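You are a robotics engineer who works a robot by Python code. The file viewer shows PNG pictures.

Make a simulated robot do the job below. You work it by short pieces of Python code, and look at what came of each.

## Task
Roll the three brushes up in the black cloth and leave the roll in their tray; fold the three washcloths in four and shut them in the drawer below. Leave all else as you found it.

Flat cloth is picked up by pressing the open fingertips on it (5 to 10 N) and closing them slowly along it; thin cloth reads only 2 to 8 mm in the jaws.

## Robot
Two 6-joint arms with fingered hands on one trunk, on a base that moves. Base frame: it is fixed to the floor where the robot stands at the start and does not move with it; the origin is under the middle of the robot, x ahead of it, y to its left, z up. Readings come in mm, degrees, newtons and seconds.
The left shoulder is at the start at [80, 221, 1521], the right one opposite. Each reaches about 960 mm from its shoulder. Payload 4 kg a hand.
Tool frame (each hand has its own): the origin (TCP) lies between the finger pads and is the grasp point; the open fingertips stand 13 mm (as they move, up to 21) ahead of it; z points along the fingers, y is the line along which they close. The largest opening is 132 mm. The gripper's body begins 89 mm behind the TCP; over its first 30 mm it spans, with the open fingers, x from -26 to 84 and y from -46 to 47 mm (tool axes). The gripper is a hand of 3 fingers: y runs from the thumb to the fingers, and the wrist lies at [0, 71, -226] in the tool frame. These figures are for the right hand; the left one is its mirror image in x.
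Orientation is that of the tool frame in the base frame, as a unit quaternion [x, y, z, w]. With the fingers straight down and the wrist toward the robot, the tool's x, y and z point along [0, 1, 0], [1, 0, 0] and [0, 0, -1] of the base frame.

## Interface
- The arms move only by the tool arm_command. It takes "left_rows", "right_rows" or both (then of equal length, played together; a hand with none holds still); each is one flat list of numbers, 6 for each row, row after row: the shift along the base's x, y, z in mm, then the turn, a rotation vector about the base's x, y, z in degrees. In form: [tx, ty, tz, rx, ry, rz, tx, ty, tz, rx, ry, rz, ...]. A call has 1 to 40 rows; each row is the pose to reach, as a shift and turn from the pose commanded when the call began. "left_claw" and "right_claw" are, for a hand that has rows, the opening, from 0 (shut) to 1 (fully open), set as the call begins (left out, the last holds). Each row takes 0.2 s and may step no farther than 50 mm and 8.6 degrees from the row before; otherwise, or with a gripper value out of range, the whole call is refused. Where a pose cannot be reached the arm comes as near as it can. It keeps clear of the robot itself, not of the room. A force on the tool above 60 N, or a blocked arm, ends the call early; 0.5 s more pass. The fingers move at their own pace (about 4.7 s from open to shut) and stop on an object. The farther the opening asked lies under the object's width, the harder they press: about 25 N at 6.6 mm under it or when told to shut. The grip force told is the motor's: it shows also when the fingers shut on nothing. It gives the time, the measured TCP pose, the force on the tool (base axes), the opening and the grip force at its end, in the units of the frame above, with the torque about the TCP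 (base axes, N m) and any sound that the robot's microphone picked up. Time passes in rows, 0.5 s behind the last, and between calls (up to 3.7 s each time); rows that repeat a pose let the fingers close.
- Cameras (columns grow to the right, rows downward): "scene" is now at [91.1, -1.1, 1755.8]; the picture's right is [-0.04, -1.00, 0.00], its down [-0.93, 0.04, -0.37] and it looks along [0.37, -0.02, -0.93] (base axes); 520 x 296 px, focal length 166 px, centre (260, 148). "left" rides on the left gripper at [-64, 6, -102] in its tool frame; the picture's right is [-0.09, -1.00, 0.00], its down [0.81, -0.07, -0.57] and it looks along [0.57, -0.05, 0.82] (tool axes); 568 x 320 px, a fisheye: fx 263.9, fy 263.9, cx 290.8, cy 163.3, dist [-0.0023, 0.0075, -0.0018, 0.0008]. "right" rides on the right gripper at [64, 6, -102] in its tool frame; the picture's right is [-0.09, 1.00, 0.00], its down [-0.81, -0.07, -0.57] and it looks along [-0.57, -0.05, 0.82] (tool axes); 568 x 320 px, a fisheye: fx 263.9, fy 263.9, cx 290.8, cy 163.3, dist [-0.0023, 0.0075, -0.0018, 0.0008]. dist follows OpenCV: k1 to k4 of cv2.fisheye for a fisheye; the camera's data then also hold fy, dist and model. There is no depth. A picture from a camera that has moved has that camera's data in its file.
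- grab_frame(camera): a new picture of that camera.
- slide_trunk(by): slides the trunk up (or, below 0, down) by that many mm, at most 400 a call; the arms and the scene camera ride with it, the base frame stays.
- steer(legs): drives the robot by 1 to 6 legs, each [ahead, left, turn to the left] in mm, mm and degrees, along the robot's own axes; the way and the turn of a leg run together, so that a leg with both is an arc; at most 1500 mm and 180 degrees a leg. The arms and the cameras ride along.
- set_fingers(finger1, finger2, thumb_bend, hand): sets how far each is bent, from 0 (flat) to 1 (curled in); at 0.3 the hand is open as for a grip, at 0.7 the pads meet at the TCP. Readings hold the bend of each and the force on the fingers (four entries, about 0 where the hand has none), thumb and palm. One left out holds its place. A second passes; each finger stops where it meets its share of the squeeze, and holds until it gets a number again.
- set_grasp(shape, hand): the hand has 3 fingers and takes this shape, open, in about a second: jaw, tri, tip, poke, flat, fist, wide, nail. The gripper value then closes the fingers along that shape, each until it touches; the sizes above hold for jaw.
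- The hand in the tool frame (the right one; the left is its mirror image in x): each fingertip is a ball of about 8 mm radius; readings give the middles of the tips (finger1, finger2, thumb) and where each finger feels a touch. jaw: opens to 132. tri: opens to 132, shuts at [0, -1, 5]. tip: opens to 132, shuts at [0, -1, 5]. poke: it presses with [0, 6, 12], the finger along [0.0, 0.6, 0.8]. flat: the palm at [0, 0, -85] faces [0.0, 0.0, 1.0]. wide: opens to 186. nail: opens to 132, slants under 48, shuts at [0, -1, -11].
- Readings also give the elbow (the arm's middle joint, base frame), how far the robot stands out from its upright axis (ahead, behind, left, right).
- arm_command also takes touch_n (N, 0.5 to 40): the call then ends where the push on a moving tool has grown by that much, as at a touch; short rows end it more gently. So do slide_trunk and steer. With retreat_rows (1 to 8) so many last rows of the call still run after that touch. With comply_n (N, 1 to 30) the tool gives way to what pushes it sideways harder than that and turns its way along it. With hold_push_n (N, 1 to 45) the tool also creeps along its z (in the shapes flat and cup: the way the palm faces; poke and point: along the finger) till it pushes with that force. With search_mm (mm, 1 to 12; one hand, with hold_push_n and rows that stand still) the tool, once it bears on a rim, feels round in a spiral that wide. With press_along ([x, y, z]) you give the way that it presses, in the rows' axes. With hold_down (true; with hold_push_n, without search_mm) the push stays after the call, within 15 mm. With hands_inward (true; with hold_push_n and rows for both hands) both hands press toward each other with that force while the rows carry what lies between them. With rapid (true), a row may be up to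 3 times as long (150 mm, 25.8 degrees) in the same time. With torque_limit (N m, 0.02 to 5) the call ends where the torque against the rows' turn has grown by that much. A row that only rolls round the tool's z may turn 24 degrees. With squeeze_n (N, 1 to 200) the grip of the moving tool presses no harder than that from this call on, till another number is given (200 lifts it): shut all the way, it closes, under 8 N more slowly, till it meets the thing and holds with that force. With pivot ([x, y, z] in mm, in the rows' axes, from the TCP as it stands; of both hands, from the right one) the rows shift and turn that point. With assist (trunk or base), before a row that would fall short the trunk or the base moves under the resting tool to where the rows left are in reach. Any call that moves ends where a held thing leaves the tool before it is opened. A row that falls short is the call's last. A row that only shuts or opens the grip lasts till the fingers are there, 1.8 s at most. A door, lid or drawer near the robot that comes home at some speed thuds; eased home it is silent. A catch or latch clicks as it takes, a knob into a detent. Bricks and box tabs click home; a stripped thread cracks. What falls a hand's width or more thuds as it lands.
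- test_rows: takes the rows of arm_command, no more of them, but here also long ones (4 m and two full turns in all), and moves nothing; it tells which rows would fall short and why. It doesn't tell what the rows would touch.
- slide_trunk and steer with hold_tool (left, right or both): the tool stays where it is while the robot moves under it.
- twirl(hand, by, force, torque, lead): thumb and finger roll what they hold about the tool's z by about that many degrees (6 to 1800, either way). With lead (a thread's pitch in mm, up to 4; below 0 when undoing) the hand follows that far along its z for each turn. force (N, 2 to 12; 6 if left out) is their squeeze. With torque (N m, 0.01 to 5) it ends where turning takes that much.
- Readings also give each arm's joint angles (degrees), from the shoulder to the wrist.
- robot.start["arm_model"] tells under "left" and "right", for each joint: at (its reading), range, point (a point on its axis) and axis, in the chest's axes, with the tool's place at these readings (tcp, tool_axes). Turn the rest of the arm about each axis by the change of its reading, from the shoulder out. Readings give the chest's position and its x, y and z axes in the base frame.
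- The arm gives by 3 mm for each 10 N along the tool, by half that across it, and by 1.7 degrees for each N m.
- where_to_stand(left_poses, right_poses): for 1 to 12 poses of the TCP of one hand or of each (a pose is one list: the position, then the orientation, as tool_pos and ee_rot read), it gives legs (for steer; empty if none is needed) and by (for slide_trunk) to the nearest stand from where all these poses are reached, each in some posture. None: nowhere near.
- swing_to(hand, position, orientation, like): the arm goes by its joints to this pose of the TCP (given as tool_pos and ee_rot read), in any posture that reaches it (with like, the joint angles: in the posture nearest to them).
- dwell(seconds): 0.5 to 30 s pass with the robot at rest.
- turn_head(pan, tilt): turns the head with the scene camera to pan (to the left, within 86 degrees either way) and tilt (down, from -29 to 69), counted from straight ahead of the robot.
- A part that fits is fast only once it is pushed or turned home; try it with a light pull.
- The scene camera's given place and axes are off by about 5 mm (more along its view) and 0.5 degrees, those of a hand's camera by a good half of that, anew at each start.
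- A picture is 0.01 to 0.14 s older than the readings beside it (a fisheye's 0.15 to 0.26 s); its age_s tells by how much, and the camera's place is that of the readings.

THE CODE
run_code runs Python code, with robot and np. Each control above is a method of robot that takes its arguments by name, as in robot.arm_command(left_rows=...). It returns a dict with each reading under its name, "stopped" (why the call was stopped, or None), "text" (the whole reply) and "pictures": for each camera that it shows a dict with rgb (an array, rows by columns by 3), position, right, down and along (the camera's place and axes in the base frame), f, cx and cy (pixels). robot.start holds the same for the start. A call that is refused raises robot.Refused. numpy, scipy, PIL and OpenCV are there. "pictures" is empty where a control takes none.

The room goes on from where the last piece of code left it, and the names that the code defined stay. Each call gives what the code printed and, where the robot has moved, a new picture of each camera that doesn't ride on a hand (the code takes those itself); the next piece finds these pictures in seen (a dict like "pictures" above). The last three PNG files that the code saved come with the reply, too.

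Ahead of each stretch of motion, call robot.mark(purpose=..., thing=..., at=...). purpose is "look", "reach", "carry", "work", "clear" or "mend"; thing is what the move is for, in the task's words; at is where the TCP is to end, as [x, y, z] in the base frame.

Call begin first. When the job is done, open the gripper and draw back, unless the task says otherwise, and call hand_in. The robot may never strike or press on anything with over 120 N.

Request:
begin()

```text
The code runs in /workdir/runs/start0.
t: 0.0
left_tool_pos: [278.0, 424.4, 818.4]
left_ee_rot: [0.707, 0.707, 0.0, 0.0]
left_force: [0.0, 0.0, 0.0]
left_moment: [0.0, 0.0, 0.0]
left_gripper_width: 131.9
left_finger_force: 0.0
left_shape: jaw
left_bend: [0.3, 0.3, 0.3]
left_finger forces: [0.0, 0.1, 0.1, 0.0, 0.1, 0.1]
left_fingertips: [[-12.4, 74.4, 5.1], [12.4, 73.9, 5.3], [-0.2, -74.6, 3.4]]
left_joint angles: [37.2, -4.9, 0.0, 84.4, -24.7, -111.3, -39.7]
left_elbow: [85.0, 224.0, 1144.0]
right_tool_pos: [411.7, -56.5, 818.6]
right_ee_rot: [0.708, 0.707, -0.001, -0.001]
right_force: [0.0, 0.0, 0.0]
right_moment: [0.0, 0.0, 0.0]
right_gripper_width: 131.9
right_finger_force: 0.1
right_shape: jaw
right_bend: [0.3, 0.3, 0.3]
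right_finger forces: [0.1, 0.0, 0.0, 0.0, 0.0, 0.0]
right_fingertips: [[12.4, 73.7, 4.9], [-12.4, 74.2, 4.8], [0.3, -74.7, 3.7]]
right_joint angles: [-22.2, 11.0, 0.0, 65.7, 15.5, -113.8, 23.7]
right_elbow: [181.0, -180.0, 1160.0]
trunk travel left (down, up): [-774.0, 66.0]
robot x, y, heading: [-1.7, -1.2, 0.1]
stands out: [550.0, 290.0, 480.0, 310.0]
chest position: [2.5, 1.1, 1521.1]
chest axes: [[1.0, 0.0, -0.0017], [0.0, 1.0, -0.0007], [0.0017, 0.0007, 1.0]]
head pan, tilt: [-2.3, 68.0]
at 0 s; pictures: scene
```

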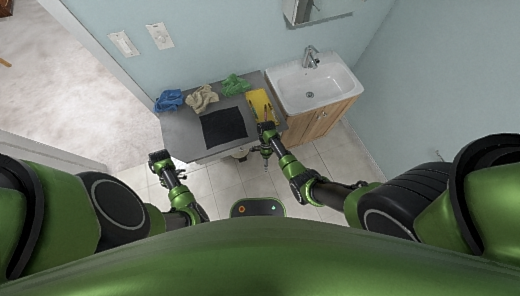

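```python
import numpy as np, cv2, json
from PIL import Image
print(robot.start.keys())
sc=robot.start['pictures']['scene']
print({k:v for k,v in sc.items() if k!='rgb'})
def save(img,name,scale=1,crop=None):
    a=img
    if crop is not None:
        x0,y0,x1,y1=crop; a=a[y0:y1,x0:x1]
    a=cv2.resize(a,None,fx=scale,fy=scale,interpolation=cv2.INTER_CUBIC)
    Image.fromarray(a).save(name)
save(sc['rgb'],'s0.png',6,(140,40,370,200))
L=robot.grab_frame(camera='left'); R=robot.grab_frame(camera='right')
print(L.keys())
print(L['text'])
l=L['pictures']['left']; r=R['pictures']['right']
print({k:v for k,v in l.items() if k!='rgb'})
save(l['rgb'],'l0.png',2); save(r['rgb'],'r0.png',2)
print(json.dumps(robot.start['arm_model'],default=str))
```

```text
dict_keys(['stopped', 'text', 't', 'left_tool_pos', 'left_ee_rot', 'left_force', 'left_moment', 'left_gripper_width', 'left_finger_force', 'left_shape', 'left_bend', 'left_finger forces', 'left_fingertips', 'left_joint angles', 'left_elbow', 'right_tool_pos', 'right_ee_rot', 'right_force', 'right_moment', 'right_gripper_width', 'right_finger_force', 'right_shape', 'right_bend', 'right_finger forces', 'right_fingertips', 'right_joint angles', 'right_elbow', 'trunk travel left (down, up)', 'robot x, y, heading', 'stands out', 'chest position', 'chest axes', 'head pan, tilt', 'pictures', 'arm_model'])
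{'position': array([ 9.1100e+01, -1.1000e+00,  1.7558e+03]), 'right': array([-4.040e-02, -9.992e-01,  8.000e-04]), 'down': array([-0.9272,  0.0372, -0.3727]), 'along': array([ 0.3723, -0.0158, -0.928 ]), 'f': 165.8, 'cx': 260.0, 'cy': 148.0, 'age_s': 0.035}
dict_keys(['stopped', 'text', 'taken', 'pictures'])
taken
{'position': array([283.5, 359.8, 920.1]), 'right': array([-0.9959, -0.0914, -0.    ]), 'down': array([-0.0748,  0.8147,  0.575 ]), 'along': array([-0.0526,  0.5726, -0.8181]), 'f': 263.9, 'cx': 290.8, 'cy': 163.3, 'fy': 263.9, 'dist': array([-0.0023,  0.0075, -0.0018,  0.0008]), 'model': 'fisheye', 'age_s': 0.204}
{"left": {"at": [37.22, -4.87, 0.0, 84.41, -24.65, -111.3, -39.72], "range": [[-107.0, 107.0], [-66.0, 124.0], [0.0, 0.0], [2.0, 147.0], [-164.0, 164.0], [-115.0, 115.0], [-172.0, 172.0]], "point": [[77.3, 219.7, 104.0], [77.5, 219.7, 0.4], [70.0, 214.1, -111.7], [82.9, 223.6, -376.4], [163.2, 284.6, -433.4], [345.4, 423.0, -475.2], [300.5, 423.1, -529.0]], "axis": [[-0.0017, -0.0007, 1.0], [0.6049, -0.7963, 0.0004], [0.0, 0.0, 0.0], [0.6049, -0.7963, 0.0004], [-0.7834, -0.595, 0.1797], [0.4902, -0.7692, -0.4099], [0.6406, -0.001, 0.7679]], "slides": [false, false, false, false, false, false, false], "tcp": [275.3, 423.2, -701.0], "tool_axes": [[0.0007, 1.0, 0.0007], [1.0, -0.0007, 0.0029], [0.0029, 0.0007, -1.0]]}, "right": {"at": [-22.16, 11.04, 0.0, 65.67, 15.47, -113.79, 23.72], "range": [[-107.0, 107.0], [-66.0, 124.0], [0.0, 0.0], [2.0, 147.0], [-164.0, 164.0], [-115.0, 115.0], [-172.0, 172.0]], "point": [[77.3, -222.0, 103.7], [77.5, -221.9, 0.1], [97.6, -213.7, -110.3], [179.1, -180.5, -360.5], [269.7, -143.6, -422.4], [479.4, -58.1, -475.4], [434.5, -58.0, -529.1]], "axis": [[0.0017, 0.0007, -1.0], [0.3773, -0.9261, 0.0], [0.0, 0.0, 0.0], [0.3773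, -0.9261, 0.0], [0.9017, 0.3673, -0.2281], [0.3072, -0.9155, -0.2598], [-0.6421, 0.002, -0.7666]], "slides": [false, false, false, false, false, false, false], "tcp": [408.9, -57.7, -701.1], "tool_axes": [[0.0012, 1.0, 0.0016], [1.0, -0.0012, 0.0009], [0.0009, 0.0016, -1.0]]}}
at 0 s; pictures: s0.png, l0.png, r0.png
```

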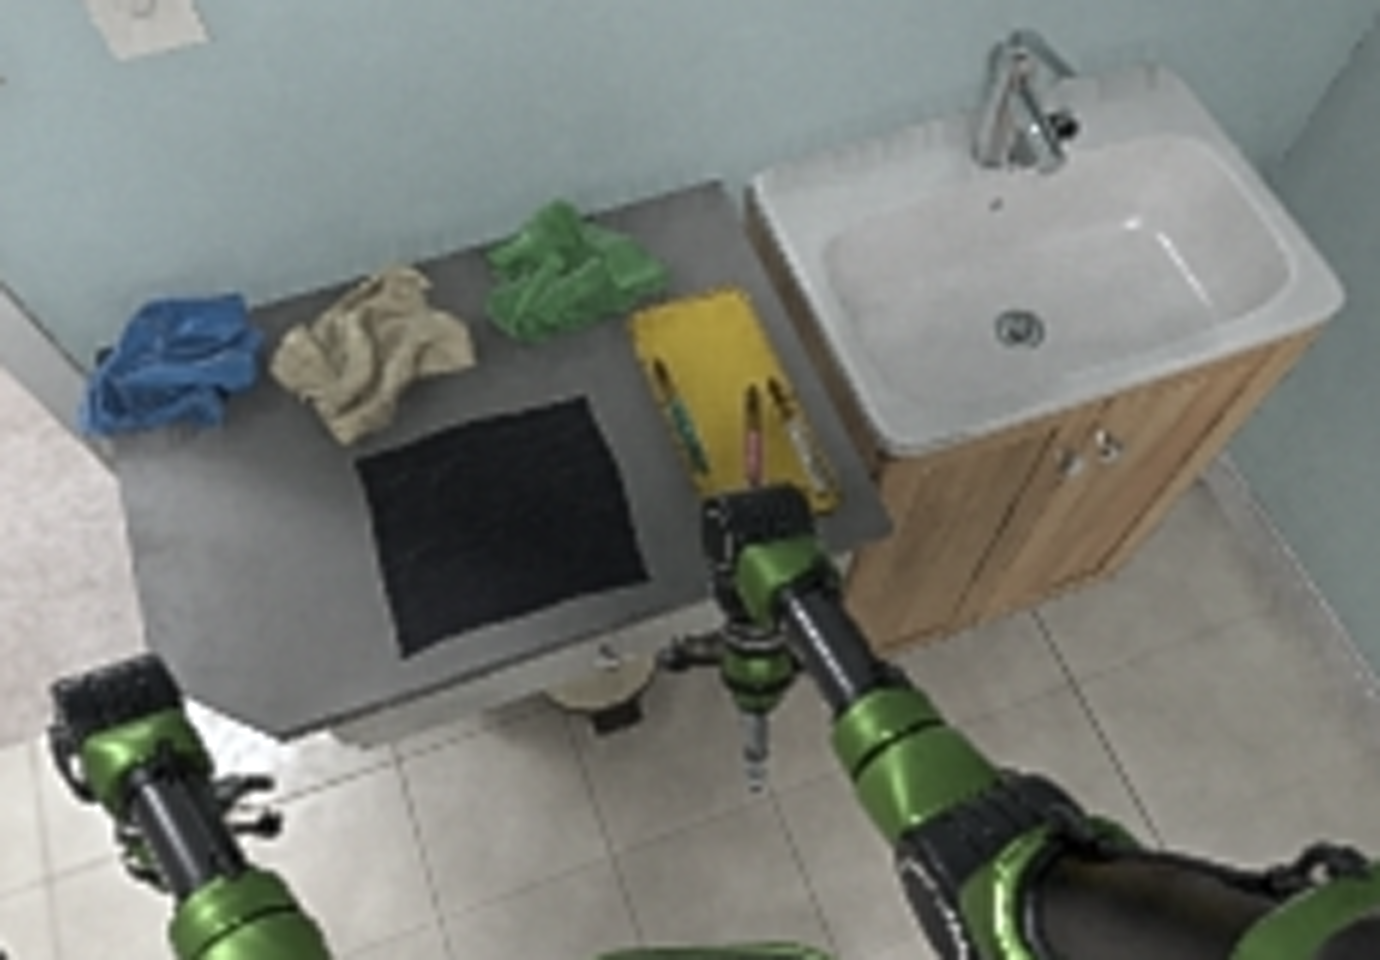

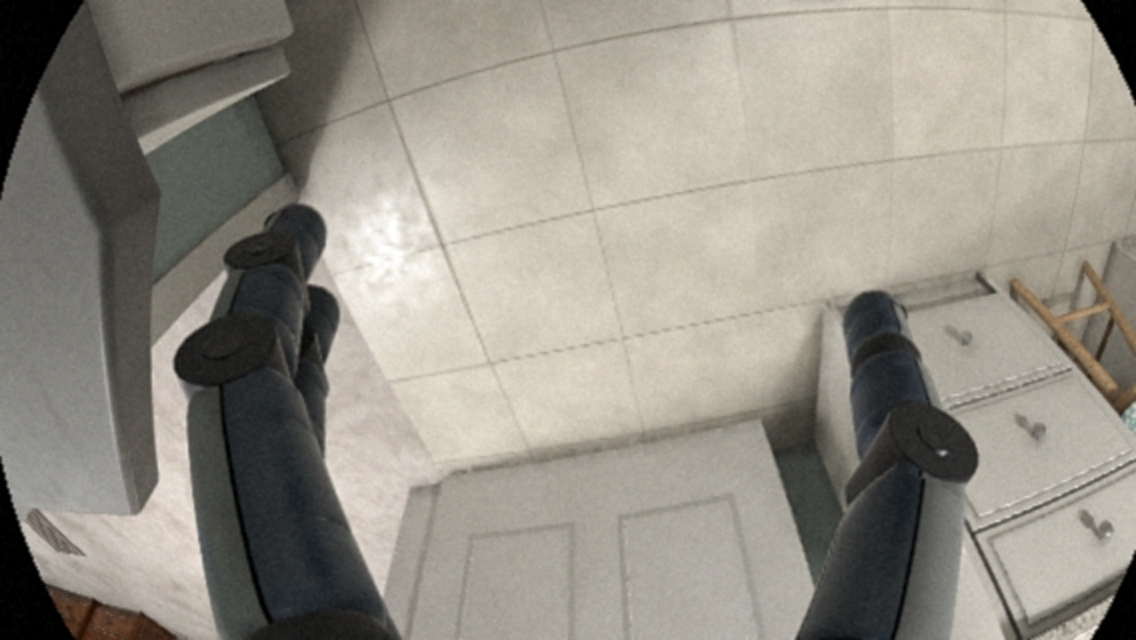

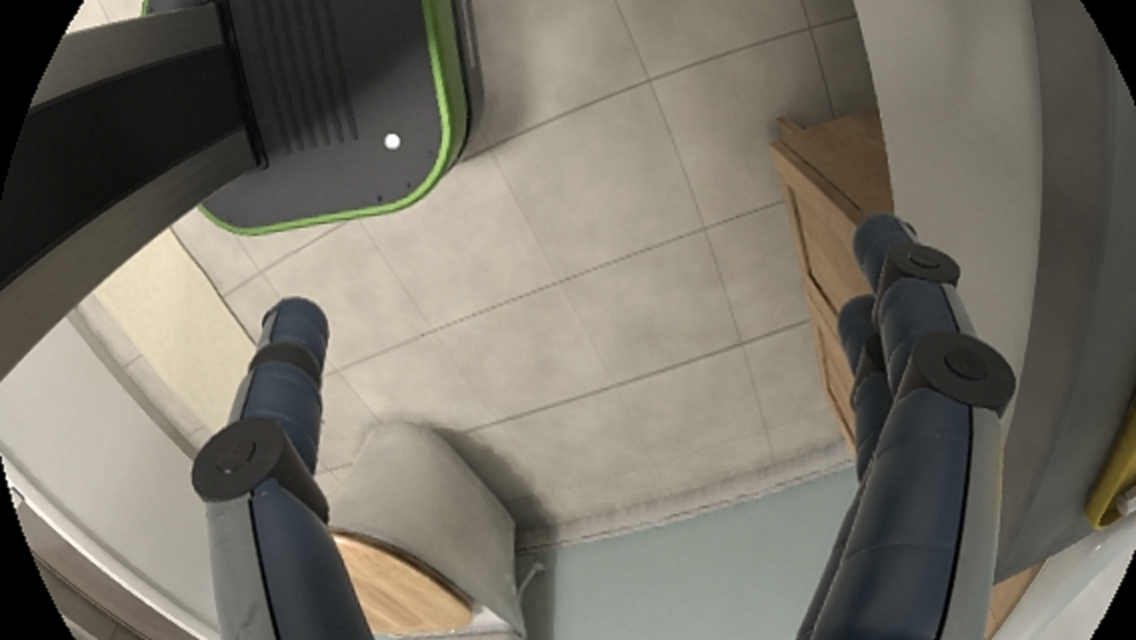

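```python
from scipy.spatial.transform import Rotation as Rot
np.set_printoptions(precision=1,suppress=True,linewidth=150)
def ray(cam,u,v):
    x=(u-cam['cx'])/cam['f']; y=(v-cam['cy'])/cam.get('fy',cam['f'])
    if cam.get('model')=='fisheye':
        k=cam['dist']; td=np.hypot(x,y); t=td
        for _ in range(10):
            t=td/(1+k[0]*t**2+k[1]*t**4+k[2]*t**6+k[3]*t**8)
        s=np.sin(t)/max(td,1e-9)
        d=np.array(cam['right'])*x*s+np.array(cam['down'])*y*s+np.array(cam['along'])*np.cos(t)
    else:
        d=np.array(cam['right'])*x+np.array(cam['down'])*y+np.array(cam['along'])
    return np.array(cam['position'],float),d/np.linalg.norm(d)
def hit(cam,u,v,z):
    o,d=ray(cam,u,v); return o+d*(z-o[2])/d[2]
def proj(cam,P):
    P=np.asarray(P,float); q=P-np.array(cam['position'])
    X=q@np.array(cam['right']);Y=q@np.array(cam['down']);Z=q@np.array(cam['along'])
    if cam.get('model')=='fisheye':
        k=cam['dist']; r=np.hypot(X,Y); t=np.arctan2(r,Z)
        td=t*(1+k[0]*t**2+k[1]*t**4+k[2]*t**6+k[3]*t**8); s=td/np.maximum(r,1e-9)
        return np.stack([cam['cx']+cam['f']*X*s,cam['cy']+cam['fy']*Y*s],-1)
    Z=np.maximum(Z,1e-3)
    return np.stack([cam['cx']+cam['f']*X/Z,cam['cy']+cam['f']*Y/Z],-1)
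def tri(obs):
    A=np.zeros((3,3));b=np.zeros(3);rs=[]
    for cam,u,v in obs:
        o,d=ray(cam,u,v); M=np.eye(3)-np.outer(d,d); A+=M;b+=M@o; rs.append((o,M))
    P=np.linalg.solve(A,b)
    return P,[round(float(np.linalg.norm(M@(P-o))),1) for o,M in rs]
def sp(x,y): return ((x+.5)/6-.5+140,(y+.5)/6-.5+40)
print(tri([(sc,*sp(285,738)),(l,50,112)]))
print(tri([(sc,*sp(160,680)),(l,67,256)]))
print(tri([(sc,*sp(893,525)),(r,497,291)]))
for z in (800,850,880):
    print(z,[hit(sc,*sp(*p),z) for p in [(285,738),(893,525),(720,182),(100,350),(150,660)]])
print({k:v for k,v in r.items() if k!='rgb'})
```

```text
(array([383.1, 399.5, 845. ]), [3.6, 3.6])
(array([452.8, 532.5, 838.2]), [4.6, 4.6])
(array([ 586. , -198.9,  849.7]), [1.3, 1.3])
800 [array([397.9, 423.4, 800. ]), array([ 614.5, -209.2,  800. ]), array([1118.8,  -40.2,  800. ]), array([884.9, 699.7, 800. ]), array([487.7, 572.8, 800. ])]
850 [array([381.9, 401.2, 850. ]), array([ 587.1, -198.3,  850. ]), array([1065. ,  -38.2,  850. ]), array([843.4, 663. , 850. ]), array([466.9, 542.7, 850. ])]
880 [array([372.2, 387.9, 880. ]), array([ 570.7, -191.7,  880. ]), array([1032.8,  -37. ,  880. ]), array([818.5, 641. , 880. ]), array([454.5, 524.7, 880. ])]
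{'position': array([418.3,   7.4, 920.7]), 'right': array([ 1. , -0.1, -0. ]), 'down': array([-0.1, -0.8,  0.6]), 'along': array([-0.1, -0.6, -0.8]), 'f': 263.9, 'cx': 290.8, 'cy': 163.3, 'fy': 263.9, 'dist': array([-0.,  0., -0.,  0.]), 'model': 'fisheye', 'age_s': 0.199}
at 0 s; pictures: none, as the robot has not moved
```

```python
def ortho(cam,z,xr,yr,s=1.0,grid=50,name=None,gain=1.0,gamma=1.0):
    # picture up = +x, picture left = +y
    xs=np.arange(xr[1],xr[0],-1/s); ys=np.arange(yr[1],yr[0],-1/s)
    X,Y=np.meshgrid(xs,ys,indexing='ij')
    P=np.stack([X,Y,np.full_like(X,z)],-1)
    uv=proj(cam,P).astype(np.float32)
    im=cv2.remap(cam['rgb'],uv[...,0],uv[...,1],cv2.INTER_CUBIC)
    if gain!=1 or gamma!=1: im=np.clip(255*gain*(im/255.)**gamma,0,255).astype(np.uint8)
    raw=im.copy()
    if grid:
        ov=im.copy()
        for x in range(int(np.ceil(xr[0]/grid)*grid),int(xr[1]),grid):
            r_=int((xr[1]-x)*s); cv2.line(ov,(0,r_),(im.shape[1],r_),(255,255,0),1)
        for y in range(int(np.ceil(yr[0]/grid)*grid),int(yr[1]),grid):
            c=int((yr[1]-y)*s); cv2.line(ov,(c,0),(c,im.shape[0]),(255,255,0),1)
        im=cv2.addWeighted(ov,0.25,im,0.75,0)
        for x in range(int(np.ceil(xr[0]/grid)*grid),int(xr[1]),grid):
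            r_=int((xr[1]-x)*s); cv2.putText(im,str(x),(2,r_-2),0,0.42,(255,0,0),1,cv2.LINE_AA)
        for y in range(int(np.ceil(yr[0]/grid)*grid),int(yr[1]),grid):
            c=int((yr[1]-y)*s); cv2.putText(im,str(y),(c+2,12),0,0.42,(255,0,0),1,cv2.LINE_AA)
    if name: Image.fromarray(im).save(name)
    return raw
def avg(camera,n=4):
    ps=[robot.grab_frame(camera=camera)['pictures'][camera] for _ in range(n)]
    c=dict(ps[-1]); c['rgb']=np.mean([p['rgb'].astype(float) for p in ps],0).round().astype(np.uint8); return c
sc0=avg('scene',8)
ortho(sc0,850,(250,1150),(-350,750),1.2,name='o.png')
save(sc0['rgb'],'s.png',3)
```

```text
at 0 s; pictures: o.png, s.png
```

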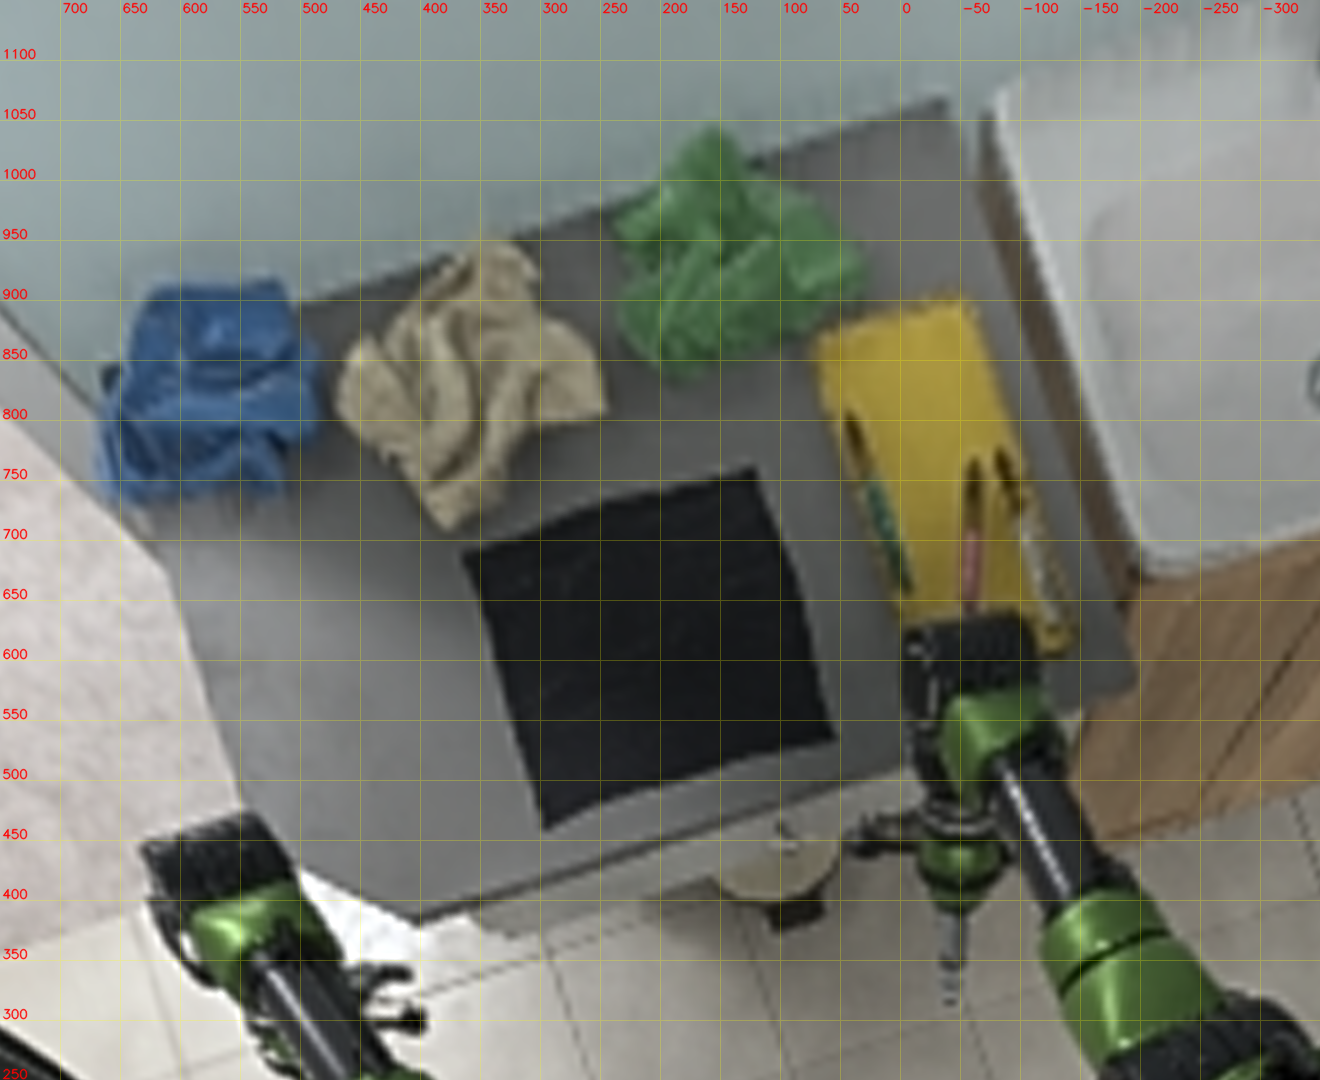

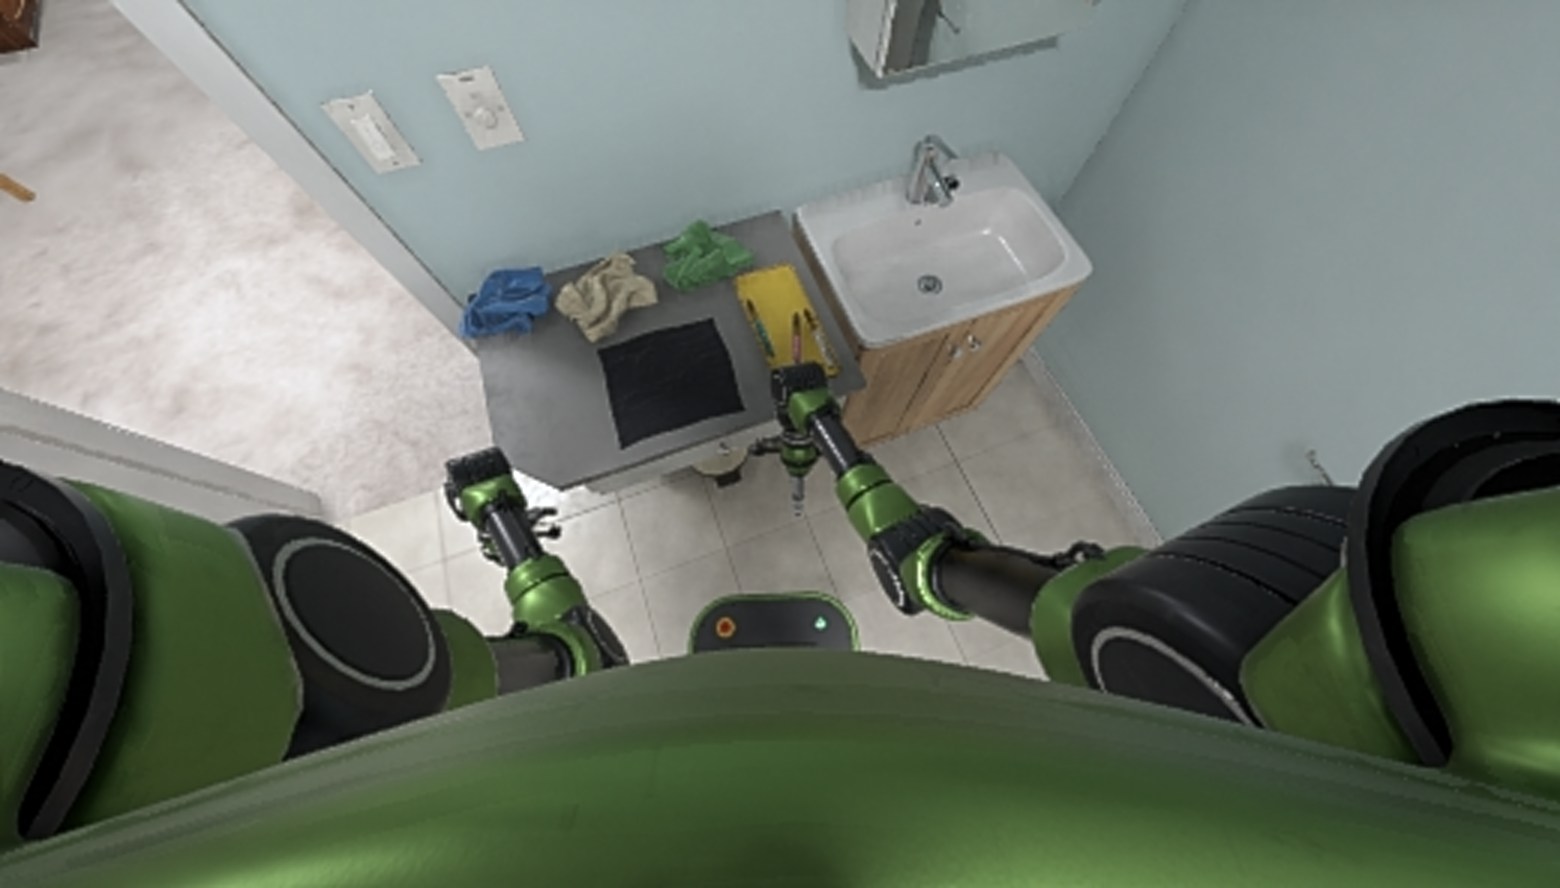

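```python
from scipy.optimize import least_squares
AM=robot.start['arm_model']
TH=np.radians(18.5); RC=Rot.from_euler('z',TH); RCm=RC.as_matrix()
def c2b(p): return RCm@np.asarray(p,float)
def b2c(p): return RCm.T@np.asarray(p,float)
def camC(cam):
    c=dict(cam)
    for k in('position','right','down','along'): c[k]=b2c(cam[k])
    return c
def fk(hand,q,full=False):
    m=AM[hand]; Rr=np.eye(3); t=np.zeros(3); pts=[]
    for i in range(7):
        p=np.array(m['point'][i]); ax=np.array(m['axis'][i]); pts.append(Rr@p+t)
        if np.linalg.norm(ax)<.5: continue
        Ri=Rot.from_rotvec(ax/np.linalg.norm(ax)*np.radians(q[i]-m['at'][i])).as_matrix()
        t=t+Rr@(p-Ri@p); Rr=Rr@Ri
    T=Rr@np.array(m['tcp'])+t; A=Rr@np.array(m['tool_axes']).T
    return (T,A,pts) if full else (T,A)
IDX=[0,1,3,4,5,6]
def ik(hand,P,A,q0,bounded=True):
    rg=np.array(AM[hand]['range'])[IDX]
    def res(x):
        q=np.zeros(7);q[IDX]=x;T,B=fk(hand,q)
        return np.r_[T-P,200*Rot.from_matrix(B@A.T).as_rotvec()]
    x0=np.clip(np.array(q0,float)[IDX],rg[:,0]+.01,rg[:,1]-.01)
    s=least_squares(res,x0,bounds=(rg[:,0],rg[:,1]) if bounded else (-np.inf,np.inf),xtol=1e-6,ftol=1e-6,max_nfev=60)
    q=np.zeros(7);q[IDX]=s.x
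    return q,float(np.linalg.norm(s.fun))
def ori(yaw,tilt=0,tdir=0):
    """tool axes (columns) in counter frame: y (thumb->fingers) at azimuth yaw, then the fingers leaned by tilt toward azimuth tdir"""
    y=np.array([np.cos(np.radians(yaw)),np.sin(np.radians(yaw)),0]); z=np.array([0,0,-1.]); x=np.cross(y,z)
    A=np.stack([x,y,z],1)
    d=np.array([np.cos(np.radians(tdir)),np.sin(np.radians(tdir)),0])
    return Rot.from_rotvec(np.cross(z,d)*np.radians(tilt)).as_matrix()@A
s0c=camC(sc0)
ortho(s0c,850,(380,1060),(-450,450),1.5,name='o.png')
import time;t0=time.time()
for chest in ([60,0,1450],[60,0,1380]):
  for P in ([600,-280,860],[550,-60,860],[750,-60,860],[880,-130,870]):
    q=AM['right']['at']; print(chest,P)
    for yaw in (0,-45,-90,-135,-180,-225):
        q,e=ik('right',np.array(P)-chest,ori(yaw),q); print('   ',yaw,q,round(e,1))
print(time.time()-t0)
```

```text
[60, 0, 1450] [600, -280, 860]
    0 [   6.3   47.7    0.    18.    -4.4 -115.    -6.4] 47.0
    -45 [  11.2   21.1    0.    67.6   24.4 -115.    41.8] 33.4
    -90 [  15.6   15.3    0.    78.7   39.4 -103.2   80.6] 0.0
    -135 [ 14.7   6.8   0.   90.   34.7 -76.7 118.2] 0.0
    -180 [  8.5   2.1   0.   95.6   6.4 -58.3 170.1] 0.0
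    -225 [ 21.1  -4.    0.   95.8  21.3 -44.9 172. ] 127.7
[60, 0, 1450] [550, -60, 860]
    0 [ -19.4   15.     0.    74.6   14.9 -115.    25.6] 57.9
    -45 [ -13.6   14.6    0.    79.7   36.6 -113.1   67.7] 0.0
    -90 [-12.4   6.1   0.   90.8  38.9 -87.5 104. ] 0.0
    -135 [-17.1  -0.5   0.   98.5  19.7 -63.  148.7] 0.0
    -180 [-11.9  -4.3   0.   99.9  14.1 -52.6 172. ] 80.0
    -225 [ -0.5 -16.3   0.   95.1  42.2 -20.1 172. ] 195.5
[60, 0, 1450] [750, -60, 860]
    0 [-13.4  55.9   0.   12.1   8.7 -97.3  12.2] 46.3
    -45 [ -9.8  55.    0.   12.1  31.5 -86.7  47.2] 29.2
    -90 [ -8.4  58.1   0.    2.7  45.5 -62.9  76.1] 0.0
    -135 [-10.9  57.8   0.    2.   38.7 -37.4 119.4] 29.2
    -180 [-10.9  56.9   0.    2.   15.1 -24.9 172. ] 60.5
    -225 [ -7.5  48.6   0.    2.   50.3  -0.3 172. ] 156.3
[60, 0, 1450] [880, -130, 870]
    0 [ -6.5  58.6   0.   12.1   4.2 -87.3   5.6] 114.4
    -45 [ -3.6  57.9   0.   12.1  28.7 -78.6  40. ] 100.7
    -90 [ -2.4  56.5   0.   12.1  44.3 -59.6  71.6] 72.6
    -135 [ -3.9  55.4   0.   12.1  42.8 -35.3 110.1] 44.3
    -180 [ -5.2  57.3   0.    6.9  11.3 -17.9 172. ] 43.5
    -225 [-10.9  55.7   0.   12.1 133.6  43.1  84.3] 52.1
[60, 0, 1380] [600, -280, 860]
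    0 [   6.7   11.3    0.    88.2   -5.9 -115.   -10.3] 102.4
    -45 [  10.6   14.1    0.    87.1   27.3 -115.    49. ] 73.3
    -90 [  15.6   16.     0.    89.5   41.8 -111.9   88.4] 0.0
    -135 [ 14.7   7.9   0.  100.3  33.7 -86.2 124.7] 0.0
    -180 [  8.5   3.4   0.  105.8   5.8 -69.7 171.5] 0.0
    -225 [ 20.8  -3.5   0.  107.5  17.6 -56.8 172. ] 137.1
[60, 0, 1380] [550, -60, 860]
    0 [ -19.9    7.     0.    94.7   16.7 -115.    29.7] 96.6
    -45 [ -14.3   12.2    0.    93.1   39.2 -115.    76.2] 26.8
    -90 [-12.4   7.3   0.  101.1  39.1 -96.4 111.3] 0.0
    -135 [-17.1   0.9   0.  108.7  18.2 -74.  152.8] 0.0
    -180 [-12.3  -3.3   0.  110.7  11.8 -64.3 172. ] 86.6
    -225 [  2.4 -19.5   0.  109.3  38.1 -30.3 172. ] 209.7
[60, 0, 1380] [750, -60, 860]
    0 [ -13.3   61.1    0.    12.1    9.  -106.6   13.3] 26.3
    -45 [ -9.6  60.3   0.   12.1  31.8 -95.5  51.1] 8.3
    -90 [ -8.2  64.1   0.    2.   43.  -71.1  82.1] 22.1
    -135 [-10.7  63.9   0.    2.   32.3 -47.3 127.7] 52.7
    -180 [-10.6  63.3   0.    2.   13.7 -37.  172. ] 81.8
    -225 [ -3.6  56.6   0.    2.   41.4 -21.5 172. ] 183.7
[60, 0, 1380] [880, -130, 870]
    0 [ -6.5  63.7   0.   12.1   4.3 -95.5   6.1] 95.6
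    -45 [ -3.3  63.    0.   12.1  28.7 -86.3  43.1] 81.0
    -90 [ -2.1  61.8   0.   12.1  42.3 -67.   76.9] 51.1
    -135 [ -3.6  61.1   0.   12.1  36.9 -43.2 117.9] 21.0
    -180 [ -5.   65.3   0.    2.   10.8 -24.6 172. ] 31.6
    -225 [  0.1  59.4   0.    2.   40.2  -8.8 172. ] 145.5
0.6443982124328613
at 0 s; pictures: o.png
```

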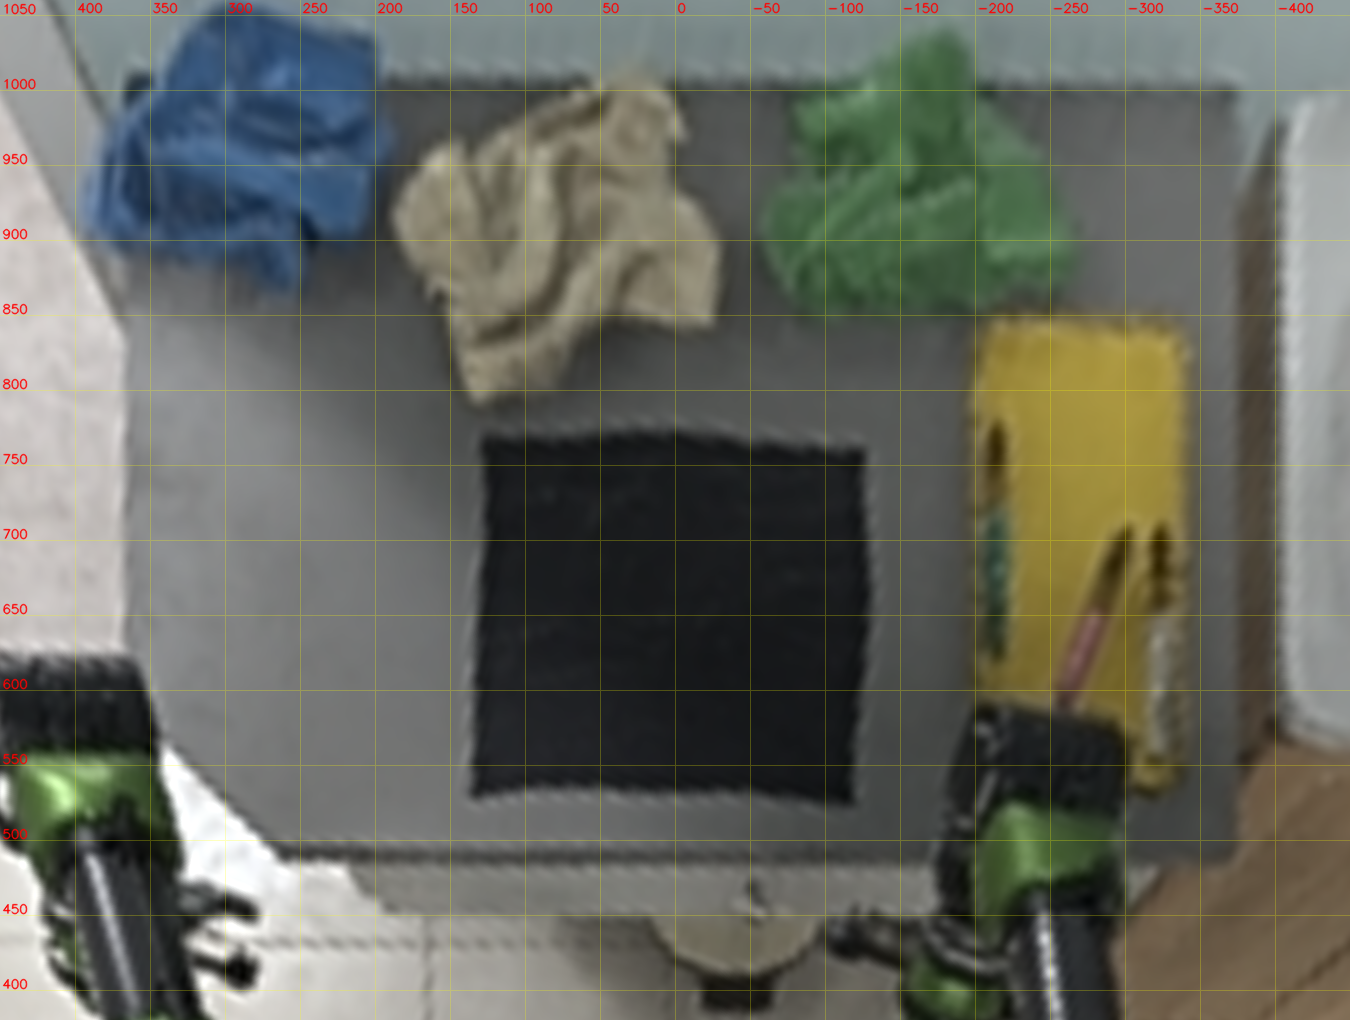

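```python
from scipy.spatial.transform import Slerp
S=dict(robot.start)
def upd(r):
    global S
    for k,v in r.items():
        if k not in('pictures',): S[k]=v
    return r
def pose(h):
    return b2c(S[h+'_tool_pos']), RCm.T@Rot.from_quat(S[h+'_ee_rot']).as_matrix()
def chestC():
    return b2c(S['chest position']), RCm.T@np.array(S['chest axes']).T
def status(hands=('left','right')):
    for h in hands:
        p,A=pose(h)
        print(h,'p',p,'y',np.round(A[:,1],2).tolist(),'z',np.round(A[:,2],2).tolist(),'F',b2c(S[h+'_force']),'w',S[h+'_gripper_width'],'gf',S[h+'_finger_force'],'ff',S[h+'_finger forces'],'q',S[h+'_joint angles'])
    print('t',S['t'],'stopped',S['stopped'],'chest',chestC()[0])
def plan(W,v=40,w=7.5,smooth=1.0,ease=True,n=None):
    """W: {hand:[(pos,A),...]} in the counter frame -> {hand:[(pos,A)]} per row"""
    K={h:[pose(h)]+[(np.array(p,float),A) for p,A in W[h]] for h in W}
    m=len(next(iter(K.values())))
    vs=v if hasattr(v,'__len__') else [v]*(m-1)
    c=[max(max(np.linalg.norm(K[h][k+1][0]-K[h][k][0])/vs[k],np.degrees(Rot.from_matrix(K[h][k+1][1]@K[h][k][1].T).magnitude())/w,1e-3) for h in K) for k in range(m-1)]
    T=np.r_[0,np.cumsum(c)]
    e=1.0 if (ease and T[-1]>2) else 0
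    N=n or int(np.ceil(T[-1]+e-1e-6))
    st=np.ones(N)
    if e and N>2: st[0]=st[-1]=.5
    ts=np.cumsum(st)/st.sum()*T[-1]
    out={}
    for h in K:
        P=np.array([k[0] for k in K[h]]); sl=Slerp(T,Rot.from_matrix([k[1] for k in K[h]])); rows=[]
        for t in ts:
            hw=min(smooth,t,T[-1]-t); hw=max(hw,0)
            tt=np.clip(t+np.linspace(-hw,hw,7),0,T[-1])
            rows.append((np.array([np.interp(tt,T,P[:,i]).mean() for i in range(3)]),sl(tt).mean().as_matrix()))
        out[h]=rows
    return out
def torows(h,rows,start=None):
    p0,A0=start or pose(h); o=[]
    for p,A in rows:
        o+=list(c2b(p-p0))+list(np.degrees(c2b(Rot.from_matrix(A@A0.T).as_rotvec())))
    return [round(float(x),3) for x in o]
def check(h,rows,verbose=False,q=None,chest=None):
    cp,cA=chest or chestC(); q=S[h+'_joint angles'] if q is None else q; worst=0;qs=[]
    for p,A in rows:
        q,e=ik(h,cA.T@(np.array(p)-cp),cA.T@A,q); worst=max(worst,e); qs.append(q)
        if verbose: print('  ',np.array(p),q,round(e,1))
    return round(worst,1),q
def run(R,claw=None,hold=0,**kw):
    args={}
    for h in R:
        args[h+'_rows']=torows(h,R[h]+[R[h][-1]]*hold)
        if claw and h in claw: args[h+'_claw']=float(np.clip(claw[h]/132.,0,1))
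    r=upd(robot.arm_command(**args,**kw))
    if r['stopped']: print('STOPPED:',r['stopped'])
    extra=[x for x in r['text'].split('\n') if not any(x.startswith(k+':') for k in robot.start.keys())]
    if extra: print('NOTE:',extra)
    return r
def move(W,claw=None,v=40,w=7.5,smooth=1.0,hold=0,n=None,ease=True,dry=False,**kw):
    R=plan(W,v,w,smooth,ease,n)
    bad=False
    for h in R:
        e,q=check(h,R[h])
        if e>3 or dry: print('IK',h,e,q,len(R[h]))
        bad|=e>8
    if dry:
        print(robot.test_rows(**{h+'_rows':torows(h,R[h]) for h in R})['text']); return R
    if bad and not kw.pop('force',False): raise Exception('IK fails')
    kw.pop('force',None)
    return run(R,claw,hold,**kw)
def mark(purpose,thing,at): robot.mark(purpose=purpose,thing=thing,at=[float(round(x,1)) for x in c2b(at)])
def look(h,n=3): return camC(avg(h,n))
def baseori(yaw,tilt=0,tdir=0): return ori(yaw-18.5,tilt,tdir-18.5)
pl,Al=pose('left');pr,Ar=pose('right')
W={'left':[(pl+[0,0,90],baseori(40,10)),(b2c([400,330,1010]),baseori(90,20))],
   'right':[(pr+[0,0,90],baseori(-40,10)),(b2c([500,-230,1010]),baseori(-90,20))]}
R_=move(W,dry=True)
for h in R_: check(h,R_[h],True)
```

```text
IK left 47.1 [  36.5  -10.9    0.   120.    47.2 -113.5   64.2] 14
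IK right 0.0 [ 13.1  -3.2   0.  112.5  43.8 -97.8  80.3] 14
left hand would fall short: row 2, 3, 4, 5, 6, 7, 8, 9, 10, 11, 12, 13, 14 (row 2: joint 5 at its end (1 is at the shoulder); short by 6.0 mm and 2.0 degrees; another posture of the arm reaches the last pose; with assist the robot looks for a place from which the rows are in reach)
left fingertips at the last pose, as now bent (base frame): [[412.0, 403.0, 1010.0], [390.0, 403.0, 1002.0], [401.0, 254.0, 1007.0]]
right fingertips at the last pose, as now bent (base frame): [[512.0, -305.0, 1010.0], [490.0, -305.0, 1002.0], [500.0, -156.0, 1007.0]]
   [398.3 314.3 826.1] [  38.2   -4.9    0.    85.7  -22.8 -113.1  -37.8] 0.0
   [398.3 314.3 841.6] [  40.6   -6.2    0.    89.7  -19.  -115.   -34.2] 5.4
   [398.3 314.3 857.1] [  43.2   -8.3    0.    94.1  -14.8 -115.   -30.3] 15.9
   [398.3 314.3 872.6] [  45.6  -10.5    0.    98.3  -10.5 -115.   -25.5] 25.1
   [398.3 314.3 888.1] [  47.6  -12.5    0.   102.4   -5.9 -115.   -20.1] 32.7
   [400.3 311.2 903.3] [  48.8  -14.4    0.   106.1   -0.7 -115.   -13.4] 39.3
   [407.2 301.  918. ] [  48.2  -15.9    0.   109.2    5.7 -115.    -4.2] 44.6
   [418.4 284.1 932.3] [  46.   -16.6    0.   111.8   13.2 -115.     7.1] 47.1
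   [430.4 266.3 946.4] [  43.7  -16.5    0.   113.9   20.7 -115.    18.7] 45.4
   [442.3 248.5 960.5] [  41.7  -15.9    0.   115.6   27.8 -115.    29.8] 39.9
   [454.2 230.6 974.7] [  40.1  -14.7    0.   117.1   34.4 -115.    40.4] 30.8
   [466.1 212.8 988.8] [  38.8  -13.1    0.   118.2   40.3 -115.    50.3] 18.7
   [ 478.1  194.9 1002.9] [  37.6  -11.2    0.   119.2   45.4 -115.    59.7] 3.9
   [ 484.  186. 1010.] [  36.5  -10.9    0.   120.    47.2 -113.5   64.2] 0.0
   [ 372.5 -184.2  826.3] [ -21.7   10.     0.    68.4   17.4 -113.9   27. ] 0.0
   [ 372.5 -184.2  841.8] [ -20.8    7.3    0.    74.9   21.1 -113.8   33.9] 0.0
   [ 372.5 -184.2  857.3] [ -20.1    4.8    0.    80.8   24.4 -113.    40.7] 0.0
   [ 372.5 -184.2  872.8] [ -19.5    2.5    0.    86.4   27.3 -111.5   47.5] 0.0
   [ 372.5 -184.2  888.3] [ -19.1    0.2    0.    91.6   29.6 -109.5   54.2] 0.0
   [ 373.2 -188.7  903.5] [ -18.1   -1.7    0.    96.4   31.4 -107.4   60. ] 0.0
   [ 375.5 -204.1  918.2] [ -15.2   -3.3    0.   100.3   32.9 -105.9   63.9] 0.0
   [ 379.2 -229.4  932.4] [ -10.6   -4.3    0.   103.4   34.6 -105.    66.1] 0.0
   [ 383.2 -256.2  946.5] [  -5.7   -4.8    0.   106.    36.3 -104.1   68.1] 0.0
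   [ 387.2 -283.   960.6] [  -1.1   -5.     0.   108.1   38.1 -103.1   70.4] 0.0
   [ 391.2 -309.8  974.7] [   3.4   -4.9    0.   109.8   39.9 -101.9   72.9] 0.0
   [ 395.2 -336.6  988.8] [   7.5   -4.4    0.   111.1   41.6 -100.4   75.7] 0.0
   [ 399.2 -363.4 1002.9] [ 11.3  -3.7   0.  112.2  43.1 -98.7  78.7] 0.0
   [ 401.2 -376.8 1010. ] [ 13.1  -3.2   0.  112.5  43.8 -97.8  80.3] 0.0
at 0 s; pictures: scene
```

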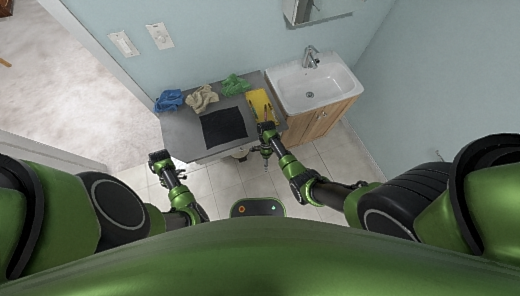

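```python
W={'left':[(pl+[-5,0,80],baseori(65,20)),(b2c([440,330,1010]),baseori(100,25))],
   'right':[(pr+[0,0,90],baseori(-45,12)),(b2c([520,-230,1010]),baseori(-90,20))]}
R_=plan(W)
print([check(h,R_[h]) for h in R_])
if all(check(h,R_[h])[0]<5 for h in R_):
    mark('reach','brushes',W['right'][-1][0])
    run(R_,claw={'right':60,'left':60})
    status()
    mark('reach','brushes',[640,-245,1010])
    r=upd(robot.steer(legs=[[120,0,18.5]])); print(r['text'])
    status()
    l=look('left');r=look('right')
    save(l['rgb'],'l.png',2);save(r['rgb'],'r.png',2)
```

```text
[(24.1, array([  35.2,  -10. ,    0. ,  117.1,   51.2, -101.9,   69.3])), (0.0, array([ 12.4,  -0.3,   0. , 109.4,  43.6, -97.1,  80.7]))]
at 0 s; pictures: none, as the robot has not moved
```

```python
W={'left':[(pl+[-5,5,45],baseori(55,22)),(pl+[10,0,110],baseori(85,28)),(b2c([440,330,1010]),baseori(100,25))],
   'right':[(pr+[0,0,45],baseori(-25,8)),(pr+[0,-10,110],baseori(-55,14)),(b2c([520,-230,1010]),baseori(-90,20))]}
R_=plan(W)
print([check(h,R_[h]) for h in R_])
if all(check(h,R_[h])[0]<6 for h in R_):
    mark('reach','brushes',W['right'][-1][0])
    run(R_,claw={'right':60,'left':60})
    status()
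    mark('reach','brushes',[640,-245,1010])
    r=upd(robot.steer(legs=[[120,0,18.5]])); print(r['text'])
    status()
    l=look('left');r=look('right')
    save(l['rgb'],'l.png',2);save(r['rgb'],'r.png',2)
else: check('left',R_['left'],True)
```

```text
[(19.2, array([  35.2,  -10. ,    0. ,  117.1,   51.2, -101.9,   69.3])), (0.0, array([ 12.4,  -0.3,   0. , 109.4,  43.6, -97.1,  80.7]))]
   [398.  314.6 821.1] [  38.6   -4.8    0.    84.9  -22.5 -112.   -38. ] 0.0
   [397.4 315.2 826.6] [  41.5   -5.3    0.    86.7  -18.1 -113.4  -34.9] 0.0
   [396.8 315.8 832.1] [  44.5   -5.9    0.    88.6  -13.7 -114.6  -31.6] 0.0
   [396.2 316.4 837.6] [  47.5   -6.8    0.    90.4   -9.1 -115.   -28.1] 1.5
   [395.6 317.  843. ] [  50.5   -7.9    0.    92.3   -4.4 -115.   -24.5] 3.6
   [395.  317.6 848.5] [  53.5   -9.     0.    94.1    0.3 -115.   -20.7] 4.7
   [394.3 318.2 854. ] [  56.4  -10.1    0.    95.7    5.1 -115.   -16.8] 4.8
   [393.9 318.7 859.9] [  59.2  -11.2    0.    97.3    9.8 -115.   -12.8] 4.4
   [395.  318.6 869.5] [  61.6  -12.3    0.    99.1   14.8 -115.    -8.1] 6.8
   [397.8 317.8 883. ] [  63.3  -13.5    0.   101.4   20.2 -115.    -2.3] 11.8
   [401.3 316.6 898.2] [  64.7  -14.5    0.   103.8   25.8 -115.     4.4] 16.6
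   [405.  315.2 913.5] [  65.9  -15.4    0.   106.2   31.5 -115.    11.5] 19.2
   [413.7 306.7 928.6] [  65.1  -15.9    0.   108.5   37.  -115.    19.6] 17.8
   [429.4 288.1 943.5] [  61.5  -15.6    0.   110.7   41.8 -115.    28.8] 11.5
   [449.9 262.7 958.3] [  56.2  -14.3    0.   112.4   45.9 -115.    38.4] 1.8
   [470.5 237.2 973. ] [  50.1  -13.7    0.   114.3   48.6 -111.8   47.8] 0.0
   [491.1 211.6 987.8] [  43.9  -12.7    0.   115.8   50.3 -107.8   56.7] 0.0
   [ 511.7  186.1 1002.6] [  38.   -11.     0.   116.8   51.1 -103.8   65.2] 0.0
   [ 522.   173.3 1010. ] [  35.2  -10.     0.   117.1   51.2 -101.9   69.3] 0.0
at 0 s; pictures: none, as the robot has not moved
```

```python
def jway(h,goals,nseg=6):
    cp,cA=chestC(); q=np.array(S[h+'_joint angles'],float); out=[]
    for p,A in goals:
        q2,e=ik(h,cA.T@(np.array(p,float)-cp),cA.T@A,q)
        if e>2: print('jway IK',h,e,q2)
        for t in np.linspace(0,1,nseg+1)[1:]:
            T,B=fk(h,q+(q2-q)*t); out.append((cp+cA@T,cA@B))
        out[-1]=(np.array(p,float),A); q=q2
    return out
W={'left':jway('left',[(b2c([430,350,1010]),baseori(100,25))]),'right':jway('right',[(b2c([520,-230,1010]),baseori(-90,20))])}
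R_=plan(W)
print([check(h,R_[h]) for h in R_])
for h in R_:
    for p,A in R_[h]: print(h,p,p+A@[0,82,10],p+A@[0,-84,10])
```

```text
[(0.0, array([  39.2,   -9.4,    0. ,  116.5,   51.8, -105. ,   66.8])), (0.0, array([ 12.4,  -0.3,   0. , 109.4,  43.6, -97.1,  80.7]))]
left [406.  312.  821.7] [485.3 290.1 814.6] [325.4 334.4 808.7]
left [421.3 307.3 828.3] [502.8 294.  827.2] [340.  321.2 809.3]
left [436.2 302.7 835.6] [518.5 298.1 840.3] [355.5 307.7 810.8]
left [450.2 298.1 844.2] [532.1 302.7 854.1] [371.2 293.9 814.3]
left [463.5 293.4 854. ] [543.6 307.5 868.4] [387.3 279.7 819.9]
left [475.6 288.3 864.7] [552.7 311.9 882.7] [403.3 265.2 827.3]
left [486.2 282.8 876.5] [559.2 315.7 896.7] [418.8 250.3 837. ]
left [495.6 276.8 889.1] [563.5 318.7 910.4] [434.  235.1 848.8]
left [503.5 269.8 902.5] [565.5 320.2 923.3] [448.3 219.4 862.7]
left [510.  261.9 916.6] [565.4 320.1 935.5] [461.7 203.4 879. ]
left [515.  252.8 931.5] [563.5 317.8 946.9] [474.  187.1 897.4]
left [518.5 242.4 947.2] [559.8 313.1 957.8] [484.8 170.4 918.2]
left [520.3 230.5 964. ] [554.6 305.6 968.3] [493.8 153.5 941.2]
left [520.6 217.3 981.8] [548.  295.1 978.8] [500.9 136.4 966.5]
left [ 519.5  202.8 1000.6] [540.2 282.  989.5] [506.4 119.5 993.5]
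left [ 518.8  195.5 1010. ] [536.2 274.8 994.9] [ 509.1  111.5 1007.1]
right [ 377.1 -190.   822.8] [ 453.6 -219.8  814. ] [ 299.  -159.5  811.6]
right [ 386.3 -201.6  831.3] [ 459.9 -238.7  825.2] [ 312.  -163.8  817.3]
right [ 395.2 -213.5  840. ] [ 465.1 -257.5  836.5] [ 325.3 -168.8  823.5]
right [ 403.3 -226.2  849.6] [ 468.6 -276.8  848.2] [ 338.7 -174.8  830.9]
right [ 410.7 -239.4  859.8] [ 470.6 -296.3  860.2] [ 352.1 -181.9  839.3]
right [ 417.1 -253.   870.6] [ 470.9 -315.6  872.5] [ 365.3 -189.7  848.7]
right [ 422.3 -266.9  882.3] [ 469.3 -334.8  885.1] [ 377.8 -198.6  859.5]
right [ 426.4 -281.1  894.6] [ 466.1 -353.5  897.9] [ 389.9 -208.4  871.4]
right [ 429.3 -295.4  907.6] [ 461.2 -371.5  911. ] [ 401.2 -219.   884.5]
right [ 431.1 -309.7  921.4] [ 454.7 -388.8  924.3] [ 411.7 -230.5  898.9]
right [ 431.6 -323.8  935.9] [ 446.7 -405.   937.8] [ 421.3 -242.6  914.6]
right [ 431.  -337.8  951.2] [ 437.4 -420.1  951.4] [ 429.8 -255.5  931.6]
right [ 429.1 -351.3  967.2] [ 426.9 -433.9  965.3] [ 437.1 -268.9  949.9]
right [ 426.1 -364.3  983.9] [ 415.5 -446.1  979.3] [ 443.1 -282.7  969.5]
right [ 422.2 -376.9 1001.3] [ 403.4 -456.9  993.5] [ 447.8 -297.   990.2]
right [ 420.1 -383.1 1010. ] [ 397.4 -462.  1000.6] [ 450.  -304.5 1000.6]
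at 0 s; pictures: none, as the robot has not moved
```

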